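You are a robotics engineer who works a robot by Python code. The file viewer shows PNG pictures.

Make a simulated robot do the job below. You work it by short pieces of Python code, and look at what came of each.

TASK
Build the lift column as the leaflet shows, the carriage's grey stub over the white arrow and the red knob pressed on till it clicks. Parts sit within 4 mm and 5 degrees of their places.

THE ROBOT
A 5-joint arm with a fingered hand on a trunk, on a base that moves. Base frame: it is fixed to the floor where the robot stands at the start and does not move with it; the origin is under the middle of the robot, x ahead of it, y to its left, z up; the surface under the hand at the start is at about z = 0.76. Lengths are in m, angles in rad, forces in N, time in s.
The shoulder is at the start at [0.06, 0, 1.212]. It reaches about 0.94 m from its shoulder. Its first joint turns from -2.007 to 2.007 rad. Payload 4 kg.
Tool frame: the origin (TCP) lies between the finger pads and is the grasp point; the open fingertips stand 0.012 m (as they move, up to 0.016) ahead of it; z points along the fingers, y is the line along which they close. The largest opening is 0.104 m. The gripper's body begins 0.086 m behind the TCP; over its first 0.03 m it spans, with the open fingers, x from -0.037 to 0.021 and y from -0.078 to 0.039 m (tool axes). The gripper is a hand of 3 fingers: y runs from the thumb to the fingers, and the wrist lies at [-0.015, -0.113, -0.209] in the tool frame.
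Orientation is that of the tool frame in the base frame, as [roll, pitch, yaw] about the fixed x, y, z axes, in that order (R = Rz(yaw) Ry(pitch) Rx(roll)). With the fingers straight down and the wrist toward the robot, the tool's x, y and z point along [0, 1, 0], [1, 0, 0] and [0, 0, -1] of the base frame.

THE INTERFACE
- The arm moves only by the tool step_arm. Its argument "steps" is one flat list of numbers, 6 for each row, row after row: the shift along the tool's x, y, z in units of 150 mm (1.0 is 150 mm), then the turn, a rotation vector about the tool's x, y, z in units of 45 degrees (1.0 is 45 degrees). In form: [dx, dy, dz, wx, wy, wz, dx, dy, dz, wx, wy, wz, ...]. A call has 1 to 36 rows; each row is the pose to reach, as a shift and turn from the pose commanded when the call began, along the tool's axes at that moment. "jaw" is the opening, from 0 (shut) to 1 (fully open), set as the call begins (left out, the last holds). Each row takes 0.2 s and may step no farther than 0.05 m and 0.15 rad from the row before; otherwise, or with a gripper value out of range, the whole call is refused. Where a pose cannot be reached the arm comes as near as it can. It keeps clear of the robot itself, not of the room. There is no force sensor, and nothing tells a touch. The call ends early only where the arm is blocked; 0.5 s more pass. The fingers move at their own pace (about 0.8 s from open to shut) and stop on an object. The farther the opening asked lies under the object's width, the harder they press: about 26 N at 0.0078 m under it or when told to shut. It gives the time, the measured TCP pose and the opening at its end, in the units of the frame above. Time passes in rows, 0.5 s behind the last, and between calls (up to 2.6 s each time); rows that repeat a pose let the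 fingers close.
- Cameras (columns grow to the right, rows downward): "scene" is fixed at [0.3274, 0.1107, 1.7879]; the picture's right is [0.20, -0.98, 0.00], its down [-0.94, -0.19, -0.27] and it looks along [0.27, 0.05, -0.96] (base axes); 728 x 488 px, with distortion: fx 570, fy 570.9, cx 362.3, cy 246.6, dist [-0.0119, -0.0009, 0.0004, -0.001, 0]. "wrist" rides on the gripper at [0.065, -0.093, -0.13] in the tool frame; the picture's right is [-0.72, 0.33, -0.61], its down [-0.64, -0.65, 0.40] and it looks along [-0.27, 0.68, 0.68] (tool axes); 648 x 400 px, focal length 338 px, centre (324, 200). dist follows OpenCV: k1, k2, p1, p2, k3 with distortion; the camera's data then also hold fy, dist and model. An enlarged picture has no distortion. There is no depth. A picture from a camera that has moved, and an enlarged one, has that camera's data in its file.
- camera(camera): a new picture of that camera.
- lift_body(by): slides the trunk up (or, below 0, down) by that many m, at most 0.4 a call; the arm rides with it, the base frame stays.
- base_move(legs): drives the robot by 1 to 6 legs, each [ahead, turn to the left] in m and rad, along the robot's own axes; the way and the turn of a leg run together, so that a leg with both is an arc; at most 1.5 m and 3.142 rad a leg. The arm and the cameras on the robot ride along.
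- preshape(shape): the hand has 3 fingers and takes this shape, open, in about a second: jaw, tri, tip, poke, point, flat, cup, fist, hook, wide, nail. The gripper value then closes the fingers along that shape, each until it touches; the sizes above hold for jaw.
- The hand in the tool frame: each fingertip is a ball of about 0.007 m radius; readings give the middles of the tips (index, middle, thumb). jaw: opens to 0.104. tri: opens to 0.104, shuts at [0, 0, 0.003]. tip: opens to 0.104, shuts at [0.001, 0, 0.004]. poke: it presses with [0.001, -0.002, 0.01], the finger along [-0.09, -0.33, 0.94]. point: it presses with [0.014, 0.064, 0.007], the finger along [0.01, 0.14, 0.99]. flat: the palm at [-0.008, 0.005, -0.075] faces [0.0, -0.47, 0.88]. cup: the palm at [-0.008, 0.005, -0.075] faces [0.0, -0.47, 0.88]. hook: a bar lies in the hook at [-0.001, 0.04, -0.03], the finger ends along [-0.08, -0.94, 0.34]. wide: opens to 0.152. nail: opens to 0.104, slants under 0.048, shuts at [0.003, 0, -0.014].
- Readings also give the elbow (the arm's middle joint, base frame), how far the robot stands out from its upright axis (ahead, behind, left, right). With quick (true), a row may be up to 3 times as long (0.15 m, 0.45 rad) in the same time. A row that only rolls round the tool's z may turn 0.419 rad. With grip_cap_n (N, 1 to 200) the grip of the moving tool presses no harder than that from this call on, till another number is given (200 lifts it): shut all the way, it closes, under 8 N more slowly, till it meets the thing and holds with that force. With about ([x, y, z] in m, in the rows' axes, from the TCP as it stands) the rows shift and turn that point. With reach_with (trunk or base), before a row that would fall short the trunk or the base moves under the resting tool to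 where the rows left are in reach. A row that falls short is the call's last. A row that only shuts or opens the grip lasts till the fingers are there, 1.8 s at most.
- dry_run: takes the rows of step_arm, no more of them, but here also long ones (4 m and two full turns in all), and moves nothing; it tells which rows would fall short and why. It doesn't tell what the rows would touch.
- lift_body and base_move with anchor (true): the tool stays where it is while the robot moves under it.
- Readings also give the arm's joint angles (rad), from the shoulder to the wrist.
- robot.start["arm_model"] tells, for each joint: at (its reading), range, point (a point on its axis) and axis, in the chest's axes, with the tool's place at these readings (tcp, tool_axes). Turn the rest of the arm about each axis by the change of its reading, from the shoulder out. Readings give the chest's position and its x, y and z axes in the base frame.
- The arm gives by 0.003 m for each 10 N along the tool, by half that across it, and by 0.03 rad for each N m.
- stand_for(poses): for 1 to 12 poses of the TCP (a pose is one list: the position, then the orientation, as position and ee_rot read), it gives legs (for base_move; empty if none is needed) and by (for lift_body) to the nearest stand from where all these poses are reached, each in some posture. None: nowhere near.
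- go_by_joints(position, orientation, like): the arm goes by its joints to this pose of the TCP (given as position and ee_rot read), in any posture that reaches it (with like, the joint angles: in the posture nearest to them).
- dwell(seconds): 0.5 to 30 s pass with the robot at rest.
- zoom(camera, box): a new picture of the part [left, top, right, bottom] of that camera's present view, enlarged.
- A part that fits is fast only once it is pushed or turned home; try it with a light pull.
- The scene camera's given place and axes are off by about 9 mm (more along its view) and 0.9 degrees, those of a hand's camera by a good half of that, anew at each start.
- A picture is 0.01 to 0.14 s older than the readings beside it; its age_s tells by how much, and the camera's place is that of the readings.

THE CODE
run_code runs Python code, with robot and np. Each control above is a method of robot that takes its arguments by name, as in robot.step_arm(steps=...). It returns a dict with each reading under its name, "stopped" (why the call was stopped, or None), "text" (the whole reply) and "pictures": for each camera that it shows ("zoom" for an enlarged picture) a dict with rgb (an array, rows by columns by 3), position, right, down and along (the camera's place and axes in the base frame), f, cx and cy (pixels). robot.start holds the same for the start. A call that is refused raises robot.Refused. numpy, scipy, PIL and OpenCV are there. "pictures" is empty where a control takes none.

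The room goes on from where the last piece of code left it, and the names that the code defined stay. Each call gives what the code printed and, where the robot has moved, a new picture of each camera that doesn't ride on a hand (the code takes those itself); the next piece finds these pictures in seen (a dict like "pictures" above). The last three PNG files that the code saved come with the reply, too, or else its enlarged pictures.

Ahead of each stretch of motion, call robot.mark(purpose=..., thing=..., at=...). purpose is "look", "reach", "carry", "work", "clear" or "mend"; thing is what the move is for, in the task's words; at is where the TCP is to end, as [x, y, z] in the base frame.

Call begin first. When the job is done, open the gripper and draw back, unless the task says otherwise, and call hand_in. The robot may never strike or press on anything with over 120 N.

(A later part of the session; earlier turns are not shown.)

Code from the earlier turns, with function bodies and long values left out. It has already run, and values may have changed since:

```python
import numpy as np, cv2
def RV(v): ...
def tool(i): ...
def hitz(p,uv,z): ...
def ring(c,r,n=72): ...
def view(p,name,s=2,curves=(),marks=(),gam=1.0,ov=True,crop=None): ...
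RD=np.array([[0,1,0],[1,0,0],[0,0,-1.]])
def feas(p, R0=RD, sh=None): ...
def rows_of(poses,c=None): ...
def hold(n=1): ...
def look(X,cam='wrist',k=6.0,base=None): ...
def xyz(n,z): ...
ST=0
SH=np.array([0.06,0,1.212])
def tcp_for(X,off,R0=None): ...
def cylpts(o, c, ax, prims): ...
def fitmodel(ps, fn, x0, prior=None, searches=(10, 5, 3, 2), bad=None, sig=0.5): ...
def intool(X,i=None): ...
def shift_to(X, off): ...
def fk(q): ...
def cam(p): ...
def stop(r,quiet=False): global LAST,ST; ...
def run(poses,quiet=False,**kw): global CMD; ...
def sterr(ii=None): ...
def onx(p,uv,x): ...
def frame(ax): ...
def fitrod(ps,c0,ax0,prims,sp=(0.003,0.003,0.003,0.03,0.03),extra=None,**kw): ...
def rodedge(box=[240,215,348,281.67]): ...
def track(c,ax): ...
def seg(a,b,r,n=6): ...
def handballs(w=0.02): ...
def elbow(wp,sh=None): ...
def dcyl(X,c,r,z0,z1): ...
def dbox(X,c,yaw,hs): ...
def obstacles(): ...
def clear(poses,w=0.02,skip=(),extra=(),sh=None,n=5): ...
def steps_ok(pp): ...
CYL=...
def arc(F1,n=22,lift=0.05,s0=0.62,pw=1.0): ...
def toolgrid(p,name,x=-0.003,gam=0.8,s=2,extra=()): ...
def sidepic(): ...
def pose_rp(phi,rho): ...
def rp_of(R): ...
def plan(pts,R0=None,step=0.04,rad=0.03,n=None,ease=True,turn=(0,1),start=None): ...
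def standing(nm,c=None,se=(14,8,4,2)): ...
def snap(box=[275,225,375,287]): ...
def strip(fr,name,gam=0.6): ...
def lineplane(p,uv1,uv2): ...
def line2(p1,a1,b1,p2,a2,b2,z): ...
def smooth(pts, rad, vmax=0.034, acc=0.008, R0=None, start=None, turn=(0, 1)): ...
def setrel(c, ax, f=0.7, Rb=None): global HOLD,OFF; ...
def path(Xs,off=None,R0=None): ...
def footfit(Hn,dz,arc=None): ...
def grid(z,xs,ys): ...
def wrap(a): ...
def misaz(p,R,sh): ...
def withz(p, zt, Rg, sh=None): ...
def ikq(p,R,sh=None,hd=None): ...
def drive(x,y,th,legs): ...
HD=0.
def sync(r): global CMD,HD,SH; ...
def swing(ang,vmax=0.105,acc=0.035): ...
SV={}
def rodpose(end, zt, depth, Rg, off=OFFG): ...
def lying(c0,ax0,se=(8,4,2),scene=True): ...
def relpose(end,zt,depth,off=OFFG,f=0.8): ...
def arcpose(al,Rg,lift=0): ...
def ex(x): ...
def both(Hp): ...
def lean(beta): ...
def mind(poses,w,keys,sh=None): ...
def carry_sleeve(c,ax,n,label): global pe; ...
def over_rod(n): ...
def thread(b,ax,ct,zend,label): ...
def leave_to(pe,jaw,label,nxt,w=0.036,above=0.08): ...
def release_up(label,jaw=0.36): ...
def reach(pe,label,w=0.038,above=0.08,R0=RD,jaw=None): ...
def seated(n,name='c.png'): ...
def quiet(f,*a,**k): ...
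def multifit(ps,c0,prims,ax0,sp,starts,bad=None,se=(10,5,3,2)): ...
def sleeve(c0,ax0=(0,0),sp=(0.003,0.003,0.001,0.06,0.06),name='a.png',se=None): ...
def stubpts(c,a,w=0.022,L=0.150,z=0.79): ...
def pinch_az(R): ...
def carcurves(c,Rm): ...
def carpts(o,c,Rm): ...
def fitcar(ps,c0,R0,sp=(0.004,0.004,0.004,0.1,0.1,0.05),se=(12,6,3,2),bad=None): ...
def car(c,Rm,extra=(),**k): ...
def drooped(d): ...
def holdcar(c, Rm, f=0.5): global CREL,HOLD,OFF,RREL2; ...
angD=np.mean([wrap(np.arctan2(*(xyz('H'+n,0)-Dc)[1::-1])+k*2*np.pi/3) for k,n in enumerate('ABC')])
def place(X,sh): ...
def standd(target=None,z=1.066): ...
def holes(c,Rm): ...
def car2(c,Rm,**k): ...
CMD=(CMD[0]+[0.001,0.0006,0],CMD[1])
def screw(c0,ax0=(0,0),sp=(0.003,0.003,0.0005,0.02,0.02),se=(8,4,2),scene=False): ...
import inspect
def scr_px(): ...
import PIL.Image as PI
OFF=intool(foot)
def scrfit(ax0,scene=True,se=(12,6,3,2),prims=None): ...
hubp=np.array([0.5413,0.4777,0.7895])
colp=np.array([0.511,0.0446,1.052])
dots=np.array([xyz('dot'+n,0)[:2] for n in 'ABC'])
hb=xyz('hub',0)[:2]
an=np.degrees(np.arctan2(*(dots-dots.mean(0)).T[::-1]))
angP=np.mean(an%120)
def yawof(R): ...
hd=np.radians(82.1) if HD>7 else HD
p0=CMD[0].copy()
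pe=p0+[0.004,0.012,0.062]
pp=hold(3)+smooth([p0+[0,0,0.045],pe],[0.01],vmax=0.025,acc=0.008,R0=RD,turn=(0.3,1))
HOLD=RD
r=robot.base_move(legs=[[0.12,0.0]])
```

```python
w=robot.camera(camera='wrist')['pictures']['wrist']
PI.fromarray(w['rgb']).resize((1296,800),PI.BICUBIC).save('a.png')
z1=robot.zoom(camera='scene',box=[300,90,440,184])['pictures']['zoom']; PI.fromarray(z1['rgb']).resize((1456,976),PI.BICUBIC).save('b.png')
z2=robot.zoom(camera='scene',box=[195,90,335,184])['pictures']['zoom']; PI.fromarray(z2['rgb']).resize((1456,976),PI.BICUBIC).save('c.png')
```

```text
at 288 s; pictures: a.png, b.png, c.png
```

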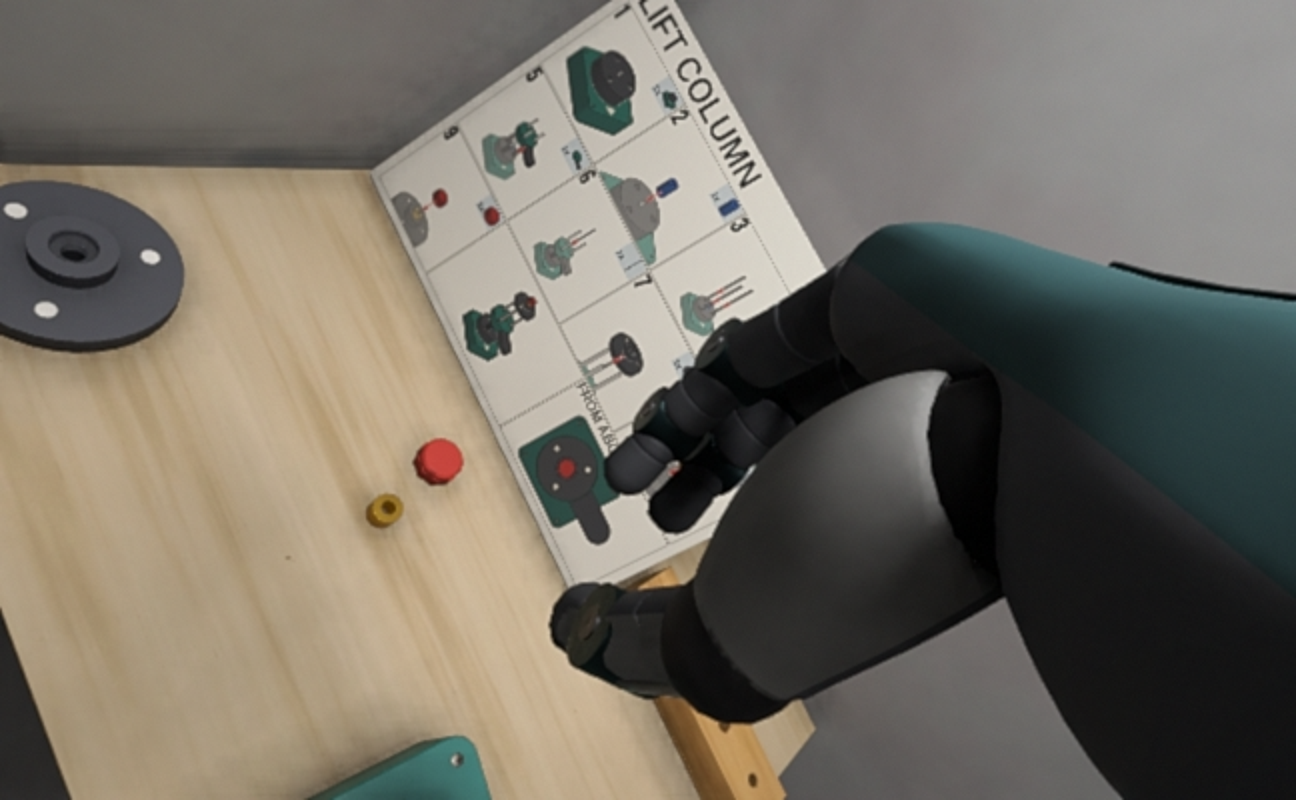

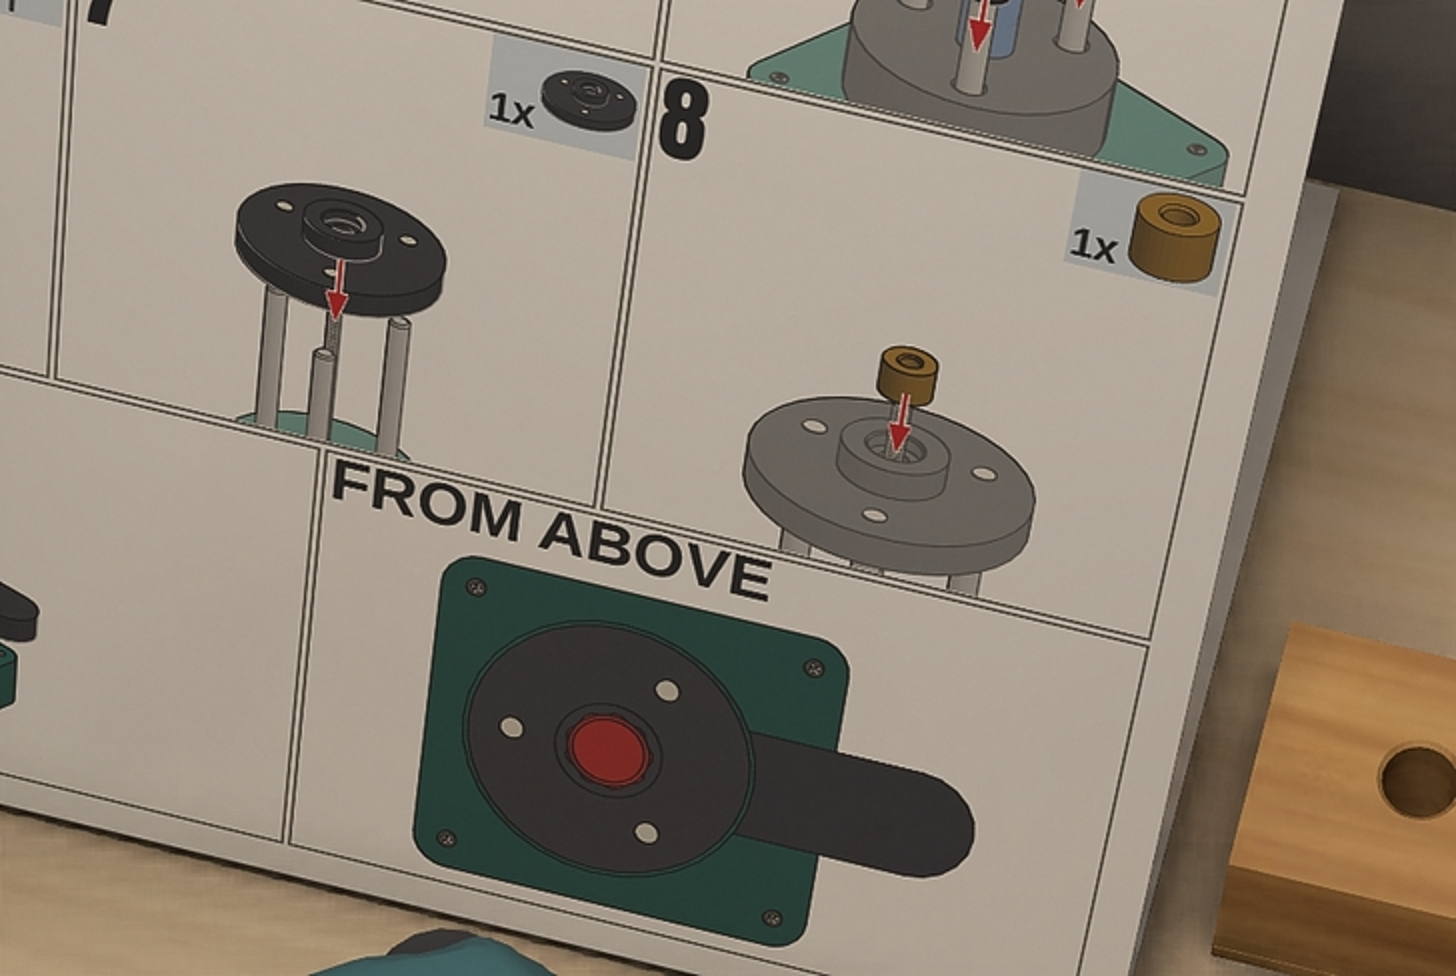

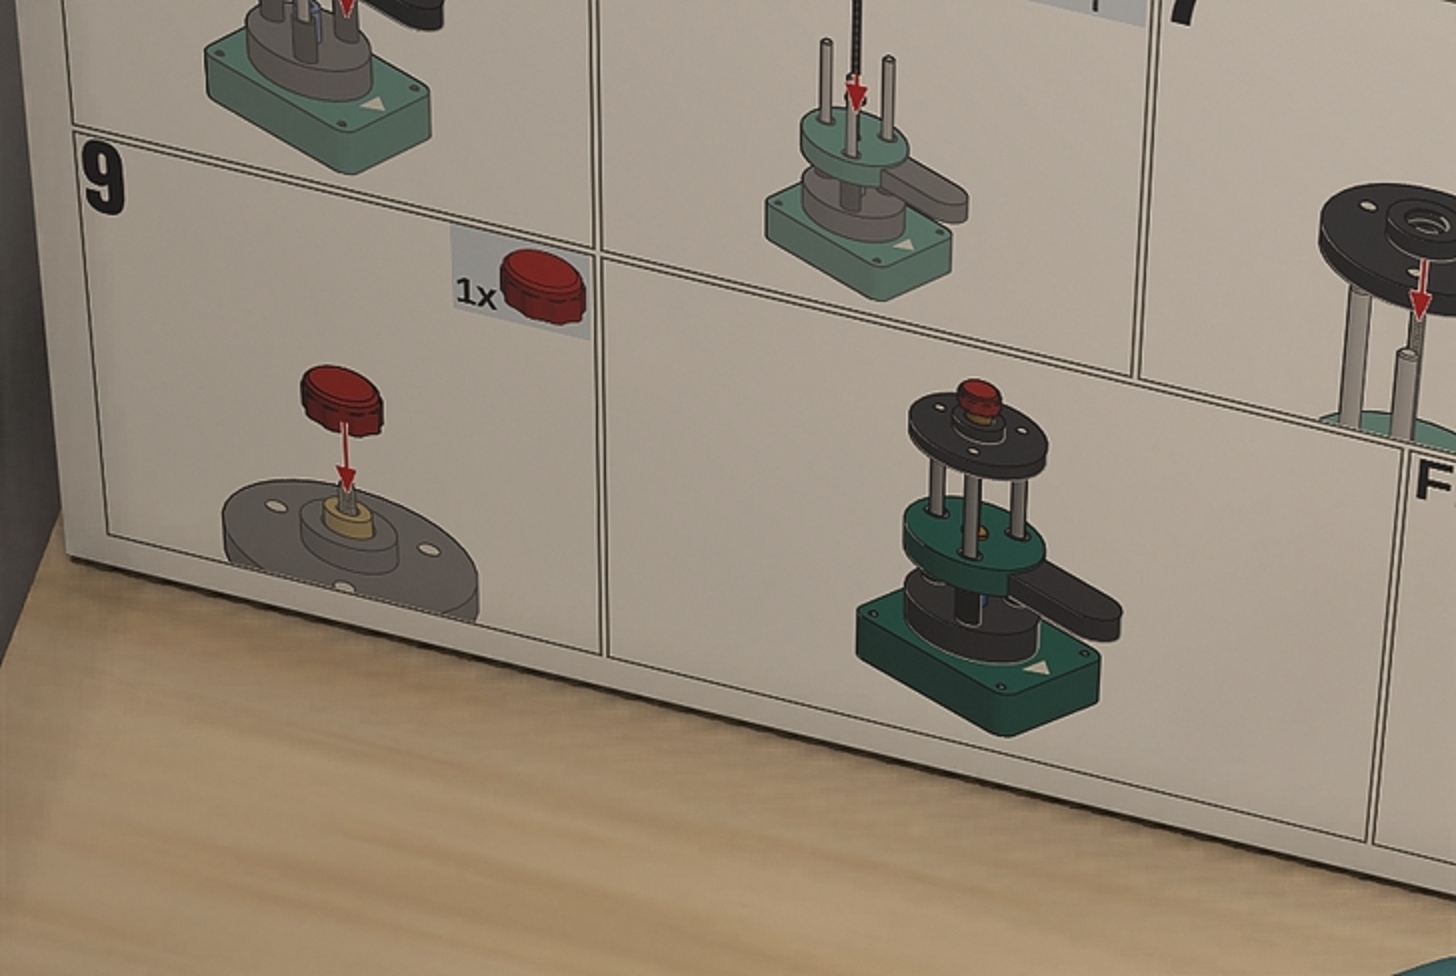

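```python
SV['knob3']=look(np.array([0.693,0.268,0.77]),'wrist',6); SV['bush3']=look(np.array([0.6395,0.2511,0.77]),'wrist',6)
SV['plate3']=look(np.array([0.5416,0.4778,0.78]),'wrist',3)
view(SV['knob3'],'a.png',2,gam=0.7)
hubp=np.array([0.5416,0.4778,0.7914])
GH=np.array([-0.0015,0.0,-0.002])   # hub top centre in the tool frame
pg=tcp_for(hubp,GH,RD); print(pg)
pe=pg+[0,0,0.03]
pp=smooth([pe+[0,-0.02,0.09],pe],[0.05],vmax=0.045,acc=0.012,R0=RD,turn=(0,0.5))
print(len(pp),steps_ok(pp)); clear(pp,0.064,n=6)
print(robot.dry_run(steps=rows_of(pp+[(pg,feas(pg,RD))]))['text'])
```

```text
[0.5405 0.4788 0.7894]
14 (np.float64(0.041701240410163265), np.float64(0.04706166189594543))
clear [(('fing', 'hub'), 21, 13), (('thumb', 'hub'), 22, 13), (('fing', 'plate'), 29, 13), (('thumb', 'plate'), 30, 13), (('fing', 'table'), 46, 13), (('thumb', 'table'), 47, 13)]
every row is in reach
fingertips at the last pose, as now bent (base frame): [[0.549, 0.497, 0.785], [0.562, 0.486, 0.785], [0.525, 0.464, 0.786]]
at 288 s; pictures: scene, a.png
```

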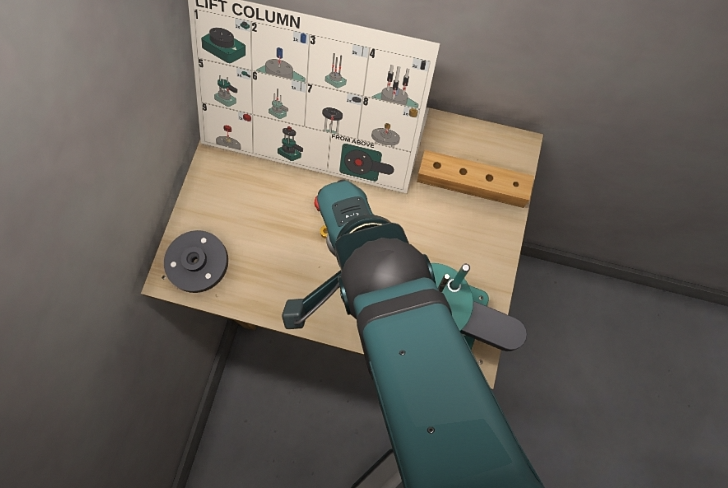

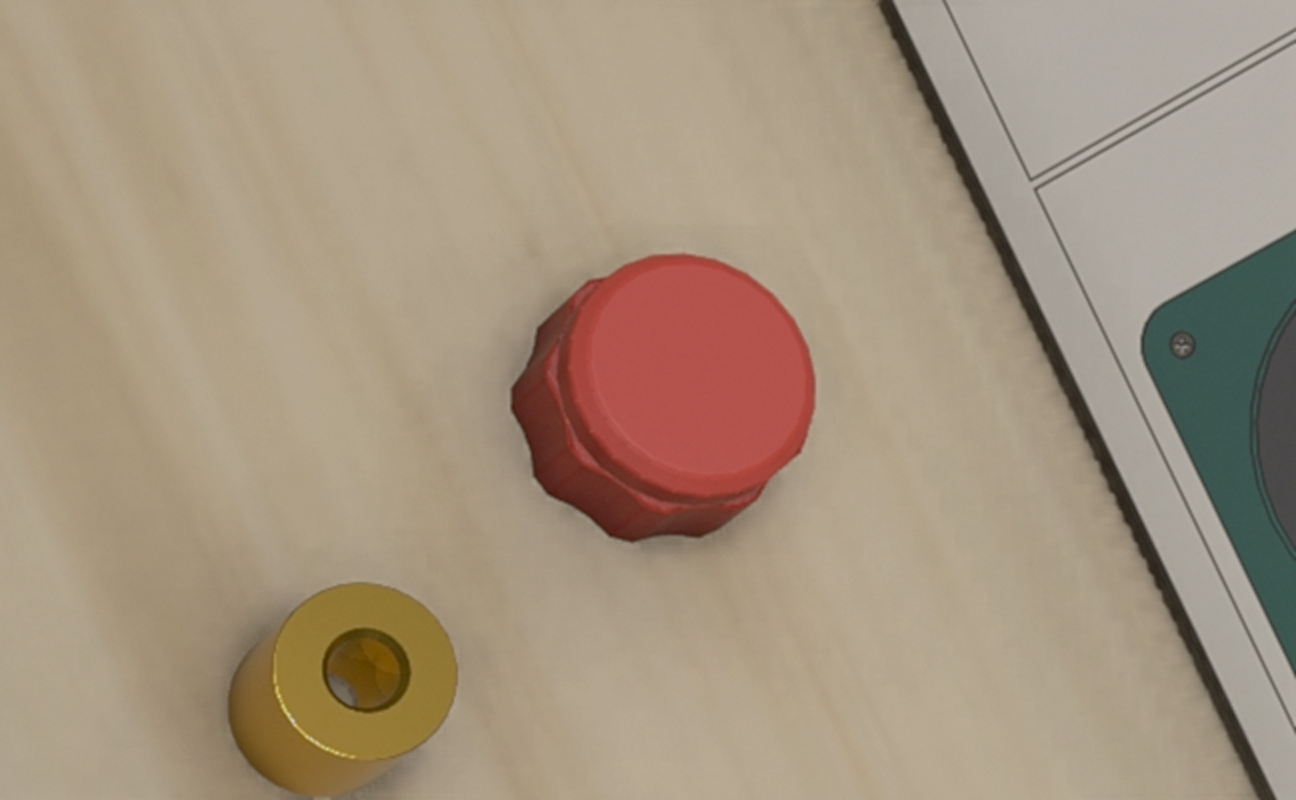

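```python
r=run(pp,jaw=0.6,grip_cap_n=200)
w=look(hubp+[0,0,-0.01],'wrist',2)
def plate_curves(c,Rm):
    # c: hub top centre; Rm: plate axes (x toward a dot)
    out=[]
    t=np.linspace(0,2*np.pi,72)
    def rg(cx,cy,z,r): return c+(np.c_[cx+r*np.cos(t),cy+r*np.sin(t),np.full_like(t,z)])@Rm.T
    out+=[rg(0,0,0,0.022),rg(0,0,-0.0135,0.056),rg(0,0,0,0.012)]
    for k in range(3): out.append(rg(0.04*np.cos(k*2*np.pi/3),0.04*np.sin(k*2*np.pi/3),-0.0135,0.005))
    return out
RP0=RV([0,0,np.radians(angP)])
view(w,'a.png',2,curves=plate_curves(hubp,RP0),gam=0.6)
s=look(np.array([0.511,0.045,1.03]),'scene',6)
view(s,'b.png',2,curves=[ring(xyz('H'+n,0)+[0,0,1.0344],0.0045) for n in 'ABC']+[ring(np.array([0.511,0.045,1.078]),0.0032)],gam=0.7)
```

```text
st 148 t 291.5 pos [0.5386 0.4787 0.8188] err mm [-1.9 -0.1 -0.6] rot mrad [-3.9  4.3  1.3] w 0.061 stopped None
at 291 s; pictures: scene, a.png, b.png
```

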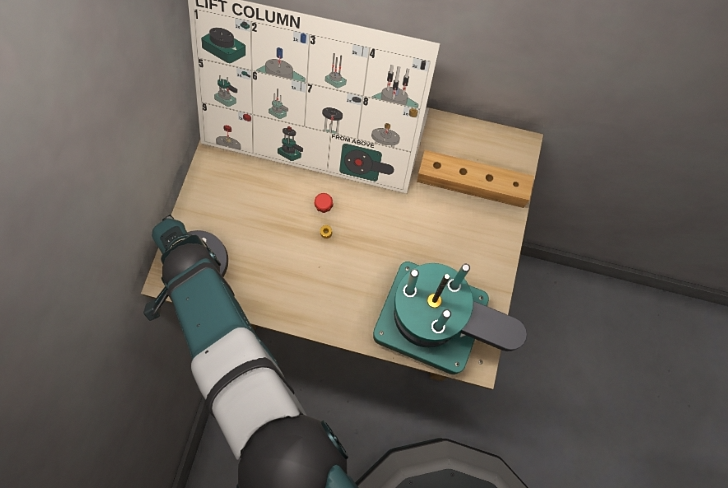

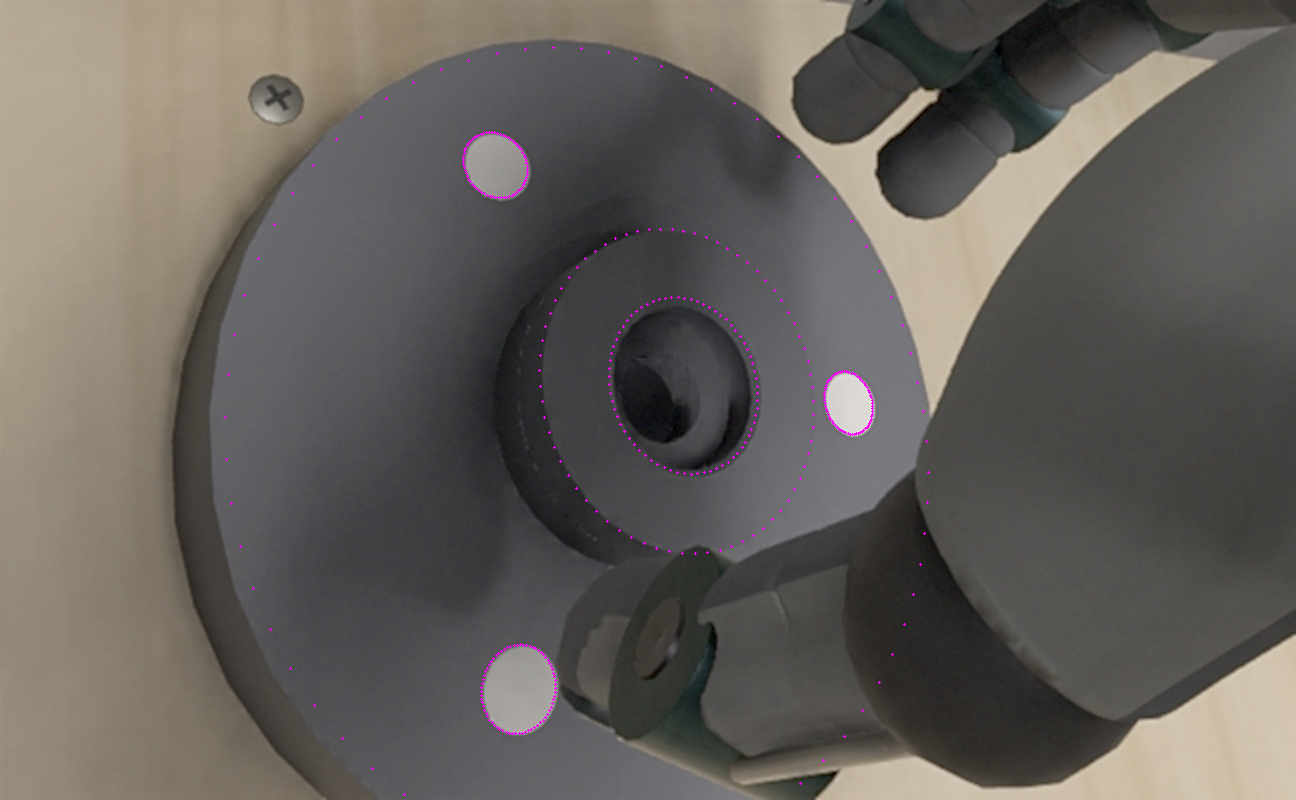

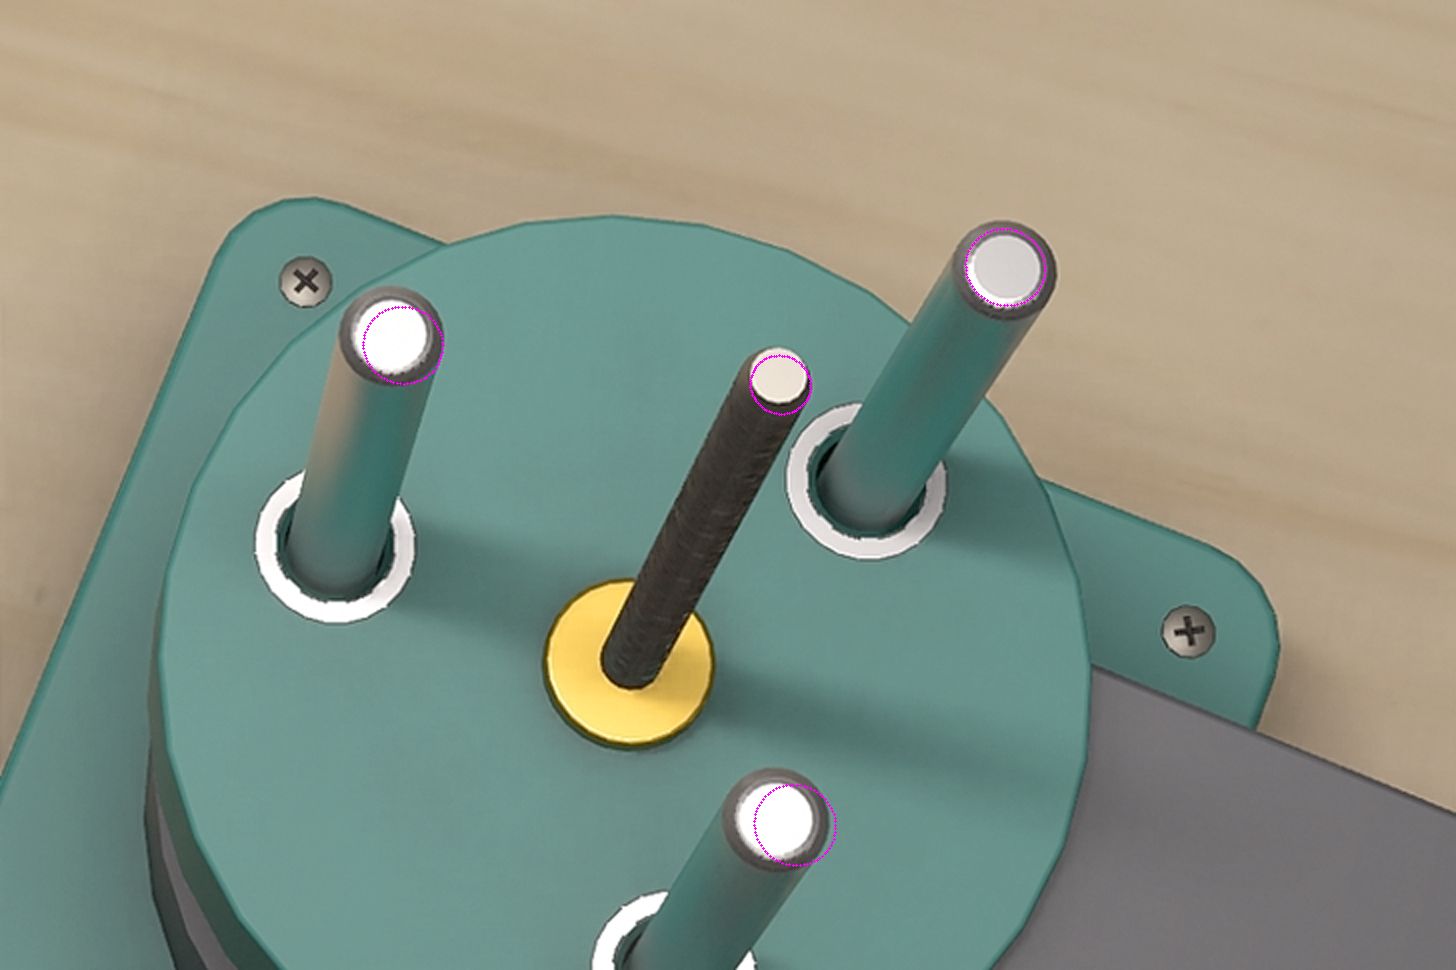

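```python
RT={n:np.ravel(hitz(s,np.array(uv)/2,1.0344)) for n,uv in dict(A=(393,336),B=(1005,269),C=(780,819)).items()}
STP=np.ravel(hitz(s,np.array([779,376])/2,1.078))
m=np.mean(list(RT.values()),0); print(RT,m,STP)
print([np.degrees(np.arctan2(*(RT[n]-m)[1::-1]))%120 for n in 'ABC'],[np.linalg.norm(RT[n]-m) for n in 'ABC'])
SV['coltop']=s
pe=shift_to(hubp,np.array([-0.0015,0,-0.0018])); pe[:2]=0.75*pe[:2]+0.25*pg[:2]; print(pe)
pp=smooth([pe],[],vmax=0.014,acc=0.006)
assert robot.dry_run(steps=rows_of(pp))['text'].startswith('every row')
r=run(pp)
print(intool(hubp)*1e3)
```

```text
{'A': array([0.5205, 0.085 , 1.0344]), 'B': array([0.5404, 0.0176, 1.0344]), 'C': array([0.4733, 0.0343, 1.0344])} [0.5114 0.0456 1.0344] [0.512  0.0453 1.078 ]
[np.float64(76.92223658780934), np.float64(75.97301448597997), np.float64(76.56812610250074)] [np.float64(0.0403728127998835), np.float64(0.0402767489342756), np.float64(0.03974493264107258)]
[0.5419 0.4789 0.7902]
Traceback (most recent call last):
  File "code180", line 8, in <module>
    pp=smooth([pe],[],vmax=0.014,acc=0.006)
  File "code70", line 16, in smooth
    out.append((p,feas(p,pose_rp(*(a+(b-a)*f)))))
                  ~~~~^^^^^^^^^^^^^^^^^^^^^^^^^
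ValueError: matmul: Input operand 1 does not have enough dimensions (has 0, gufunc core with signature (n?,k),(k,m?)->(n?,m?) requires 1)
at 291 s; pictures: none, as the robot has not moved
```

```python
RODT=RT
import dis
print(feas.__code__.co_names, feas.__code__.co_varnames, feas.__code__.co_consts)
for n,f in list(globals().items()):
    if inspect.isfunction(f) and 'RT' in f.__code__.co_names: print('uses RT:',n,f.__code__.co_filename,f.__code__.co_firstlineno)
dis.dis(feas)
import linecache
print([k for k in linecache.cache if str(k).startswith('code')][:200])
```

```text
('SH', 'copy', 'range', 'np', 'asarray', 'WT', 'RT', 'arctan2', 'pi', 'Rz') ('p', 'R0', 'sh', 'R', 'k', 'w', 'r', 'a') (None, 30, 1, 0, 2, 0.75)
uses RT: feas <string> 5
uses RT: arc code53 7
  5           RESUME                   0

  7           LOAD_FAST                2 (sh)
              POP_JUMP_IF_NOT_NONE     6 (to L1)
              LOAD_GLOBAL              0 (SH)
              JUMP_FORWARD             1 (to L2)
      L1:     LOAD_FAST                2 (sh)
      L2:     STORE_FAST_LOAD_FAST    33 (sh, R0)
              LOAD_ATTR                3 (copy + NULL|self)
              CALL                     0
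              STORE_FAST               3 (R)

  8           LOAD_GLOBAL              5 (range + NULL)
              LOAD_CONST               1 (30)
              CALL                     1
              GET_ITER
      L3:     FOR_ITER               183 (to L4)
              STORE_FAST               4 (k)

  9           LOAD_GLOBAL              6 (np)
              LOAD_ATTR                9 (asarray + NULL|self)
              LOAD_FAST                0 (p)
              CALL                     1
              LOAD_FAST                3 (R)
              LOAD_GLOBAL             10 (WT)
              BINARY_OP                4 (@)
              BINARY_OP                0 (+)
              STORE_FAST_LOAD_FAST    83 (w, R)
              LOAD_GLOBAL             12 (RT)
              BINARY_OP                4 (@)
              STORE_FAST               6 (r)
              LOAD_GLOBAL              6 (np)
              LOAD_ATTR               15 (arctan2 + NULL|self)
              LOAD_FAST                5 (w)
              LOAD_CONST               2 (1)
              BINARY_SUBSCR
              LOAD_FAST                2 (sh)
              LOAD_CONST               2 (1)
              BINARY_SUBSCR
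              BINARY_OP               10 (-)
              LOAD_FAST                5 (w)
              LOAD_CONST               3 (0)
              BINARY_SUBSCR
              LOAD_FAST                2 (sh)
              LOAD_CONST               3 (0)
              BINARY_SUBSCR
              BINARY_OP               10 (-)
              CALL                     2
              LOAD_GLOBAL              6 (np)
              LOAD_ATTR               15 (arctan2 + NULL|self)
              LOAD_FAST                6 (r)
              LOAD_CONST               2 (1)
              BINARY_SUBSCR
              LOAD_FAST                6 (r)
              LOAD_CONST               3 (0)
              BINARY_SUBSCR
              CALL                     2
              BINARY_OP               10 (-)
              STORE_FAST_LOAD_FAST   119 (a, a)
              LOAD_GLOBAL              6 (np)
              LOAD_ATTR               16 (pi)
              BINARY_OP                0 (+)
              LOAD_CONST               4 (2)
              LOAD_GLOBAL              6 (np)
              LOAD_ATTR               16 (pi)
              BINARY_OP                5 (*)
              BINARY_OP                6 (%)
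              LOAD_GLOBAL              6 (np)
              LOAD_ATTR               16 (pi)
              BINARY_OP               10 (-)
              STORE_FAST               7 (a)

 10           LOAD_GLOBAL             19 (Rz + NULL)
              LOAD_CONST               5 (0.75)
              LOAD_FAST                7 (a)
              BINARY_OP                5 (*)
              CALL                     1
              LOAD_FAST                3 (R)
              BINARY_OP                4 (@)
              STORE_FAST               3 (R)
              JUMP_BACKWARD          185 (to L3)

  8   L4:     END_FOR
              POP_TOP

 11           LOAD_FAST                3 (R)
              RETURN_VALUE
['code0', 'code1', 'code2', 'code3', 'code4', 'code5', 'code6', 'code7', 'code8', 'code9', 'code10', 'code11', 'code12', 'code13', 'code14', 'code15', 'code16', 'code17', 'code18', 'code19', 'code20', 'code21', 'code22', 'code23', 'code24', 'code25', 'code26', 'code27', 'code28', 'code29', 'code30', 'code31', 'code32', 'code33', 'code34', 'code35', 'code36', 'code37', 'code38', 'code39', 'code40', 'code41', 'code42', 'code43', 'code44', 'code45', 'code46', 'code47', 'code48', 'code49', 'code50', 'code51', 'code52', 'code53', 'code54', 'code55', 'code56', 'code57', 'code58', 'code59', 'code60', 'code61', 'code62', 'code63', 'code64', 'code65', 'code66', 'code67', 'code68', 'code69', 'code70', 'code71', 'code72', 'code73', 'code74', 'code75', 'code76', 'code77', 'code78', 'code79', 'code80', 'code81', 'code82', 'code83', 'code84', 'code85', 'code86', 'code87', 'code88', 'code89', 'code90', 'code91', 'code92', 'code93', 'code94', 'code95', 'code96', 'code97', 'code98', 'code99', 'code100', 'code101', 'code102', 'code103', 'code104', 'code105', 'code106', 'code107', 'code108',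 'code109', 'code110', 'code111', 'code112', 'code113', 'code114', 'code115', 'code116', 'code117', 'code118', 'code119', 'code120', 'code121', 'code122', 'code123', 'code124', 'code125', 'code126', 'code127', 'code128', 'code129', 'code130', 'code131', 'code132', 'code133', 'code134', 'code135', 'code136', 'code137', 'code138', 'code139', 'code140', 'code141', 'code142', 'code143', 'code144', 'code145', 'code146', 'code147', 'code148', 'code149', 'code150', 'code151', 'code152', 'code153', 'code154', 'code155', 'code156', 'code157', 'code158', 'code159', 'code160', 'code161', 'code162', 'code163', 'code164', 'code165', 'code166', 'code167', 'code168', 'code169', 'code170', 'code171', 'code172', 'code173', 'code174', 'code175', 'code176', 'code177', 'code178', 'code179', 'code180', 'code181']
at 291 s; pictures: none, as the robot has not moved
```

```python
import re
RT=np.array([0,0.6018,0.7986])
print(np.abs(feas(CMD[0],RD)-CMD[1]).max())
pp=smooth([pe],[],vmax=0.014,acc=0.006)
assert robot.dry_run(steps=rows_of(pp))['text'].startswith('every row')
r=run(pp)
print(intool(hubp)*1e3, np.array(r['fingertips'])*1e3)
```

```text
0.0
st 149 t 292.7 pos [0.5402 0.4793 0.7892] err mm [-1.7  0.3 -1. ] rot mrad [-3.6  4.   2.3] w 0.061 stopped None
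[-2.0016 -0.1317 -2.2257] [[  5.6  37.9   3.7]
 [-11.7  37.9   4.1]
 [  0.  -39.    2.7]]
at 293 s; pictures: scene
```

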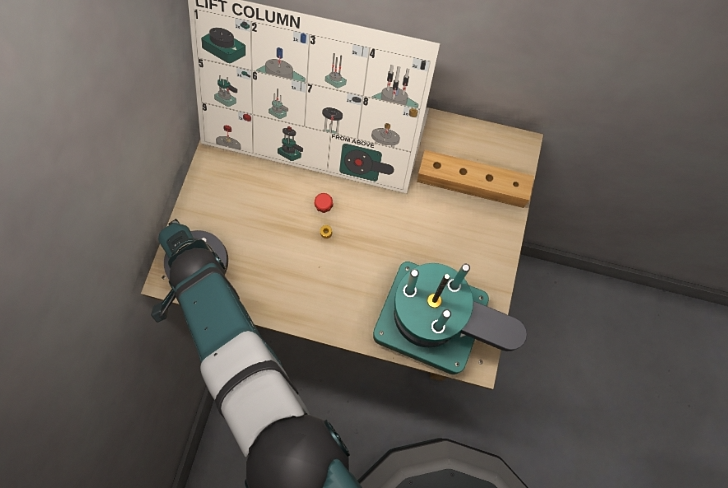

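```python
r=run(hold(3),jaw=0)
print(np.array(r['fingertips'])*1e3,r['width'])
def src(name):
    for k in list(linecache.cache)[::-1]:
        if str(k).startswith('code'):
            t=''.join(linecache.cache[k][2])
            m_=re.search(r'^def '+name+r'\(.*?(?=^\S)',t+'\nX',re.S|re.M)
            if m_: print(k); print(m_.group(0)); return
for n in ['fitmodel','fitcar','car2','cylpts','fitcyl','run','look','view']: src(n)
```

```text
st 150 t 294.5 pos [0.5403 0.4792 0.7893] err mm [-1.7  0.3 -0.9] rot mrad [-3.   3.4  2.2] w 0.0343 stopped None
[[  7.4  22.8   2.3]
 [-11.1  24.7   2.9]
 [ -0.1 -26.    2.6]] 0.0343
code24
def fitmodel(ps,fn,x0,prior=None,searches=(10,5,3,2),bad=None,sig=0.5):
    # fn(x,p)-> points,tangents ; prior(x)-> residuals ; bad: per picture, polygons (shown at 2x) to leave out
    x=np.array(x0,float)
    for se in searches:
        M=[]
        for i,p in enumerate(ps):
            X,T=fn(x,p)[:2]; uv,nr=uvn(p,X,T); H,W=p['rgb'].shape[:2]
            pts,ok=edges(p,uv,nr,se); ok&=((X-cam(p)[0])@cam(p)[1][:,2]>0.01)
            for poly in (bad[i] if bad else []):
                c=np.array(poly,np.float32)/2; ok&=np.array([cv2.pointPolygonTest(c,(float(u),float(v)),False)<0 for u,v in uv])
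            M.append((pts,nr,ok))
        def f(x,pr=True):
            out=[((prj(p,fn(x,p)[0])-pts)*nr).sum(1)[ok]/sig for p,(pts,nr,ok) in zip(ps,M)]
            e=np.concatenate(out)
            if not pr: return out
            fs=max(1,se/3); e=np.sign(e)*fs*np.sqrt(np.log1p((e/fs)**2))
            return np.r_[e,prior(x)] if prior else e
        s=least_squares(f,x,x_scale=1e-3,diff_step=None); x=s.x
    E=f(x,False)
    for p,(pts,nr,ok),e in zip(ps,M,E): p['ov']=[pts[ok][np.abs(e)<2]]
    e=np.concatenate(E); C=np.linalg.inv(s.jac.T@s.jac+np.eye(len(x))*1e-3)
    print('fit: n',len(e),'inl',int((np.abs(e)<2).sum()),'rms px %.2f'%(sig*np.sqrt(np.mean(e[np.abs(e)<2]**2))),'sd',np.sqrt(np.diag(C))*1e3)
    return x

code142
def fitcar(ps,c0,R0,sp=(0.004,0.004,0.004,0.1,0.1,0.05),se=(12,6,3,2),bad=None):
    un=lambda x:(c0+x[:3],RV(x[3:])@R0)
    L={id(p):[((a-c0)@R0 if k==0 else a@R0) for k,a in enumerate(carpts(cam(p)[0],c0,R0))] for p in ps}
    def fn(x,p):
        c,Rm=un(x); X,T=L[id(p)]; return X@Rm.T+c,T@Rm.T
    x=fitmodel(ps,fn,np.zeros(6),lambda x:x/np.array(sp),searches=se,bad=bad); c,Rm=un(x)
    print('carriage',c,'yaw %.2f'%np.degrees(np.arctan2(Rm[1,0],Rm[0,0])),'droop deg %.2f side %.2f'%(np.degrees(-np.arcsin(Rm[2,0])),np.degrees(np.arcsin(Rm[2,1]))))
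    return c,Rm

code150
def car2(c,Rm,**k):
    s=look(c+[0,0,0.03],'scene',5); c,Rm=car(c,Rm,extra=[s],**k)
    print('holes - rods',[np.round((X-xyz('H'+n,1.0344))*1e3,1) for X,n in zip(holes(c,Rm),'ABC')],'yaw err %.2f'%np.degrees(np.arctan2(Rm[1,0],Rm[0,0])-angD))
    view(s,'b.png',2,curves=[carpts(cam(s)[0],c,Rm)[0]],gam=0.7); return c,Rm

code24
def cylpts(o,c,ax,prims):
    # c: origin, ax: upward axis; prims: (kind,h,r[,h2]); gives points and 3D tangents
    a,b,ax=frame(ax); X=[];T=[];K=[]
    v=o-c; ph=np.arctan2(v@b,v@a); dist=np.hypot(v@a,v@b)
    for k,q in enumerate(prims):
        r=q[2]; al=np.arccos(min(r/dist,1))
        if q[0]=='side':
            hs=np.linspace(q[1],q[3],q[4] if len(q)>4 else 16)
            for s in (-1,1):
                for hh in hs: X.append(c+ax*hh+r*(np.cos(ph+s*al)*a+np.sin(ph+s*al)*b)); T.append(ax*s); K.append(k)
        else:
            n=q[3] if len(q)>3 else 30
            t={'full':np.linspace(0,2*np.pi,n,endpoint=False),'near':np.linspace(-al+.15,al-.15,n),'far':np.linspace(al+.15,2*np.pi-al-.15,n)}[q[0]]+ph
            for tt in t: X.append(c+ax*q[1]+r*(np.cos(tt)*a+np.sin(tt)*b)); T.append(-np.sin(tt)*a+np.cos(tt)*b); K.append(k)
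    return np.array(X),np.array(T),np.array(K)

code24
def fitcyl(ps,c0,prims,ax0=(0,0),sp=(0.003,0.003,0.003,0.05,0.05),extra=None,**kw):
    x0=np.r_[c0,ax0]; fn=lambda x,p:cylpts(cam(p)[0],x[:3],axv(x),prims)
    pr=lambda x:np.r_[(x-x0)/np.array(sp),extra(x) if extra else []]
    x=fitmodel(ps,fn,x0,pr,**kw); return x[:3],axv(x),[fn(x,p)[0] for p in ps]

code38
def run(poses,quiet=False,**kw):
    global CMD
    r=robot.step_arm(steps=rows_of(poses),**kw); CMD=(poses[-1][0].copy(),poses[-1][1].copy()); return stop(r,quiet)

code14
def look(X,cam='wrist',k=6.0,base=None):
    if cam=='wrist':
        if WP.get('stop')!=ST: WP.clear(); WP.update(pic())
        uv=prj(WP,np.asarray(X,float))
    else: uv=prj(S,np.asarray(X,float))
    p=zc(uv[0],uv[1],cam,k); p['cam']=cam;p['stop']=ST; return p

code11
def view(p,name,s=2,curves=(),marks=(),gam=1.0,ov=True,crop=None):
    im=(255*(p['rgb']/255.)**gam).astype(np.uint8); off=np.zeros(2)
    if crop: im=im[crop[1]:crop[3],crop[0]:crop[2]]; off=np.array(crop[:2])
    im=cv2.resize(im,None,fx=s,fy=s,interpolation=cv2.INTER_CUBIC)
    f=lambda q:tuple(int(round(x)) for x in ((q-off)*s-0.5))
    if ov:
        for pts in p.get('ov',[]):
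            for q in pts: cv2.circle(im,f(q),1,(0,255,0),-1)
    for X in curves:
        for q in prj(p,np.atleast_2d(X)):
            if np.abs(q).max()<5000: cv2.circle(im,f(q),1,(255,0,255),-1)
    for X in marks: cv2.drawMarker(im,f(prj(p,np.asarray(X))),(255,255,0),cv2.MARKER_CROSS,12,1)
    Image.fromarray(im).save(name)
at 294 s; pictures: scene
```

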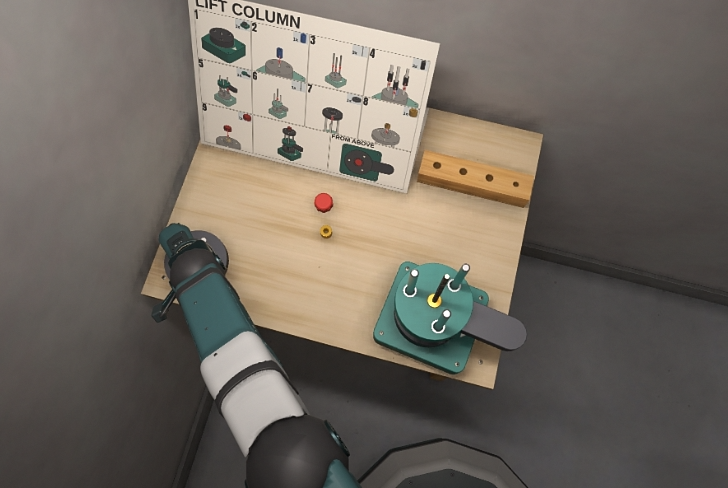

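```python
PLR=0.058
def platepts(o,c,Rm,dots=(0,1,2)):
    # c: centre of the plate's top face; Rm: plate axes (x toward a dot)
    X=[];T=[]
    t=np.linspace(0,2*np.pi,28,endpoint=False)
    for k in dots:
        cc_=0.04*np.array([np.cos(k*2*np.pi/3),np.sin(k*2*np.pi/3),0])
        X.append(cc_+0.005*np.c_[np.cos(t),np.sin(t),0*t]); T.append(np.c_[-np.sin(t),np.cos(t),0*t])
    X=np.vstack(X)@Rm.T+c; T=np.vstack(T)@Rm.T
    X2,T2,_=cylpts(o,c,Rm[:,2],[('far',-0.0003,PLR,40),('near',-0.0158,PLR,24),('full',0.0135,0.0112,24)])
    return np.vstack([X,X2]),np.vstack([T,T2])
def fitplate(ps,c0,R0,sp=(0.003,0.003,0.003,0.06,0.06,0.06),se=(10,6,3,2),bad=None):
    un=lambda x:(c0+x[:3],RV(x[3:])@R0)
    L={id(p):[((a-c0)@R0 if k==0 else a@R0) for k,a in enumerate(platepts(cam(p)[0],c0,R0))] for p in ps}
    def fn(x,p):
        c,Rm=un(x); X,T=L[id(p)]; return X@Rm.T+c,T@Rm.T
    x=fitmodel(ps,fn,np.zeros(6),lambda x:x/np.array(sp),searches=se,bad=bad); c,Rm=un(x)
    print('plate',np.round(c*1e3,1),'yaw %.2f'%np.degrees(np.arctan2(Rm[1,0],Rm[0,0])),'tilt deg',np.round(np.degrees(Rm[:2,2]),2),'tool',np.round(intool(c)*1e3,1))
    return c,Rm
def plate(c0,R0,scene=False,**k):
    ps=[look(c0,'wrist',1.6)]
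    for kk in range(3): ps.append(look(c0+R0@(0.04*np.array([np.cos(kk*2*np.pi/3),np.sin(kk*2*np.pi/3),0])),'wrist',4))
    if scene: ps.append(look(c0,'scene',5))
    c,Rm=fitplate(ps,c0,R0,**k)
    view(ps[0],'a.png',2,curves=[platepts(cam(ps[0])[0],c,Rm)[0]],gam=0.6)
    if scene: view(ps[-1],'b.png',2,curves=[platepts(cam(ps[-1])[0],c,Rm)[0]],gam=0.6)
    return c,Rm
pc,PRm=plate(np.array([0.5416,0.4778,0.7779]),RP0)
```

```text
fit: n 255 inl 199 rms px 0.39 sd [0.0256 0.0116 0.0436 0.8914 0.8974 0.5317]
plate [541.7 477.2 777.3] yaw 113.36 tilt deg [ 0.06 -0.04] tool [-2.5 -0.5 12. ]
at 294 s; pictures: a.png
```

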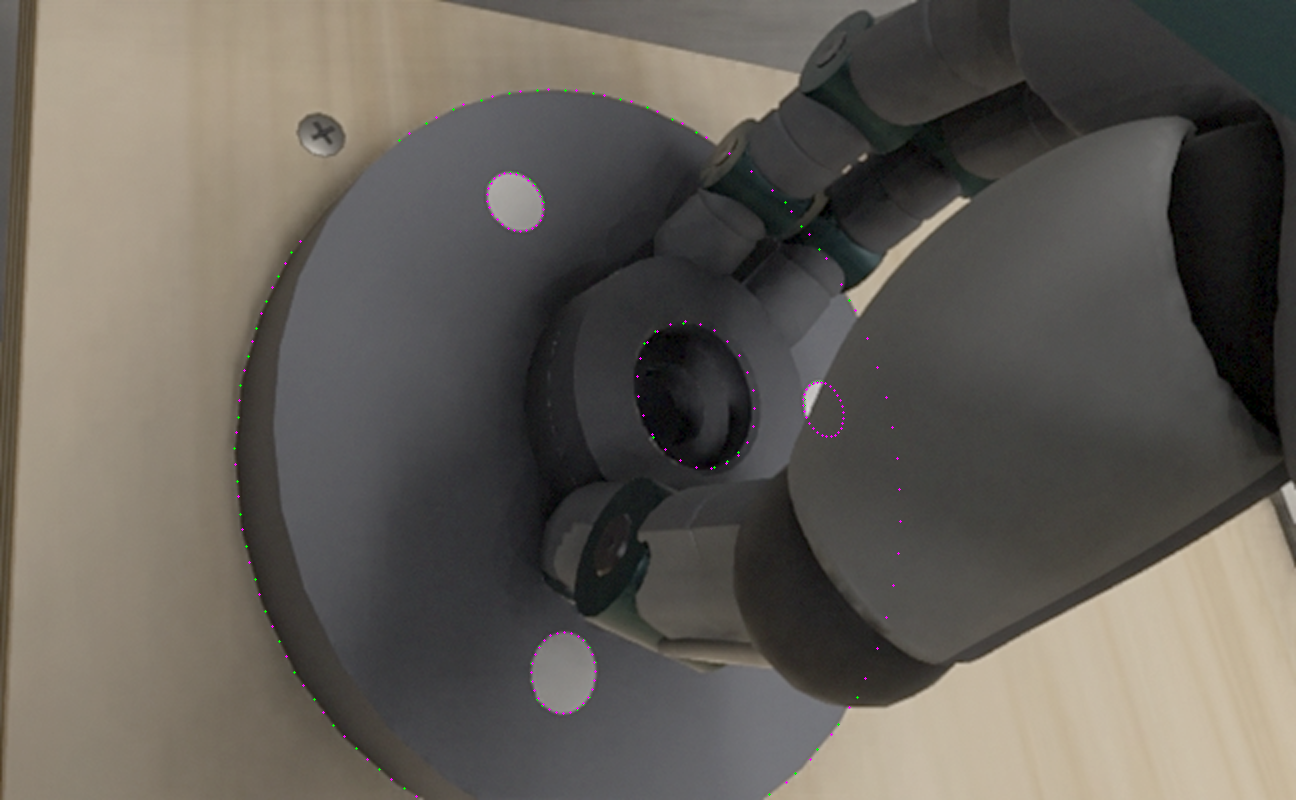

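```python
def carry_pose():
    o,R=tool(ST); return o+R@PLt[0],R@PLt[1]
def store(c,Rm):
    global PLt
    o,R=tool(ST); PLt=(R.T@(c-o),R.T@Rm)
store(pc,PRm)
p0=CMD[0].copy()
pe=p0+[-0.002,-0.03,0.075]
pp=smooth([p0+[0,0,0.035],pe],[0.02],vmax=0.028,acc=0.007)
assert robot.dry_run(steps=rows_of(pp))['text'].startswith('every row')
robot.mark(purpose='carry',thing='top plate',at=[0.511,0.045,1.052])
r=run(pp); print(np.array(r['fingertips'])*1e3,r['width'])
c0,R0_=carry_pose(); print('pred',c0,np.degrees(np.arctan2(R0_[1,0],R0_[0,0])))
pc,PRm=plate(c0,R0_,se=(14,8,4,2))
```

```text
st 151 t 296.1 pos [0.5398 0.4491 0.8657] err mm [-0.1  0.2  0.5] rot mrad [-0.1  2.4 -1.3] w 0.0337 stopped None
[[  7.4  22.8   2.3]
 [-11.1  24.7   2.9]
 [ -0.1 -26.    2.6]] 0.0337
pred [0.5412 0.4471 0.8537] 111.63169505582422
fit: n 266 inl 192 rms px 0.42 sd [0.0276 0.0119 0.0455 0.8965 0.8966 0.5253]
plate [541.1 447.1 853.4] yaw 112.29 tilt deg [ 0.82 -1.4 ] tool [-2.4 -0.4 12.3]
at 296 s; pictures: scene, a.png
```

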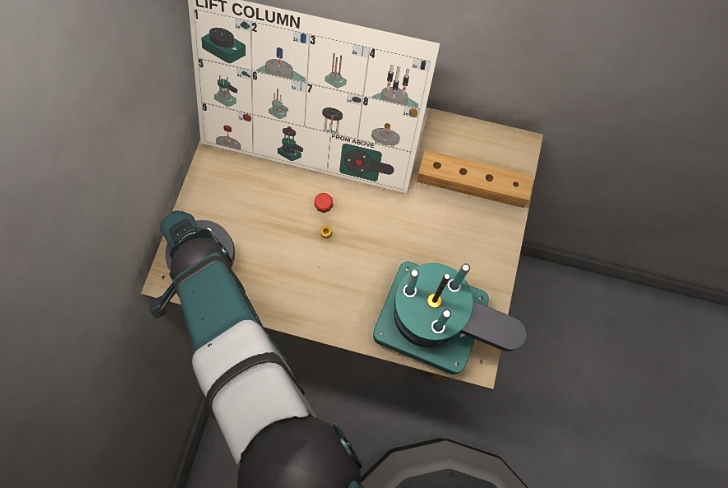

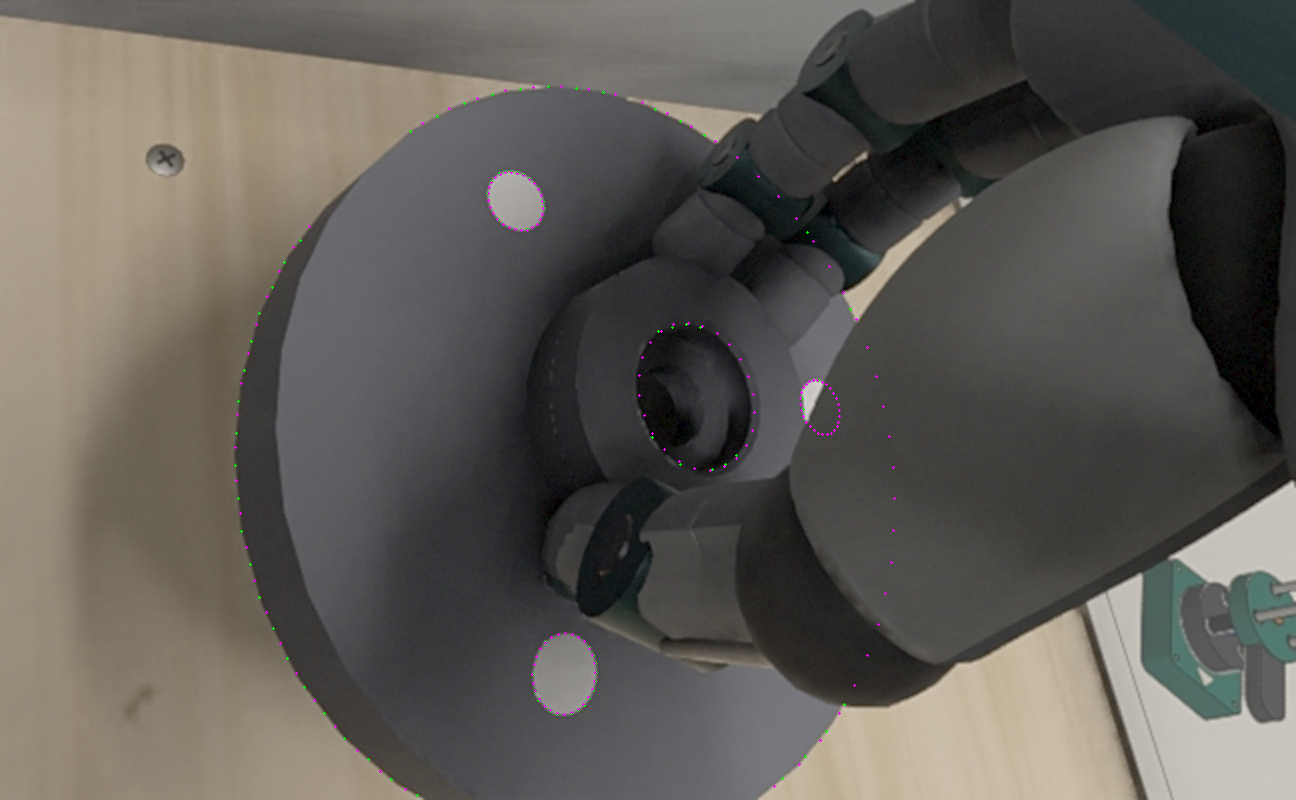

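```python
store(pc,PRm)
setrel(pc,PRm[:,2])
def pyaw(X,H=None,sh=None):
    global SH
    old=SH.copy()
    if sh is not None: SH=sh
    H=HOLD if H is None else H
    p=tcp_for(X,OFF,H); Rr=feas(p,H); SH=old
    Rm=Rr@PLt[1]; return round(np.degrees(np.arctan2(Rm[1,0],Rm[0,0])),2),np.round(np.degrees(Rm[:2,2]),2)
XP=np.array([0.5114,0.0454,1.041])
print(pyaw(XP),pyaw(XP,RD))
for L in (0.01,0.02,0.03,0.04,0.05): print(L,pyaw(XP,None,SH+L*np.array([np.cos(HD),np.sin(HD),0])))
```

```text
OFF [-2.1858 -0.4358 11.9419] up [-0.0269 -0.0075 -0.9996]
(np.float64(82.51), array([-0.09,  0.04])) (np.float64(80.2), array([-0.17, -1.55]))
0.01 (np.float64(81.41), array([-0.09,  0.05]))
0.02 (np.float64(80.3), array([-0.08,  0.05]))
0.03 (np.float64(79.18), array([-0.08,  0.05]))
0.04 (np.float64(78.04), array([-0.08,  0.05]))
0.05 (np.float64(76.89), array([-0.08,  0.05]))
at 296 s; pictures: none, as the robot has not moved
```

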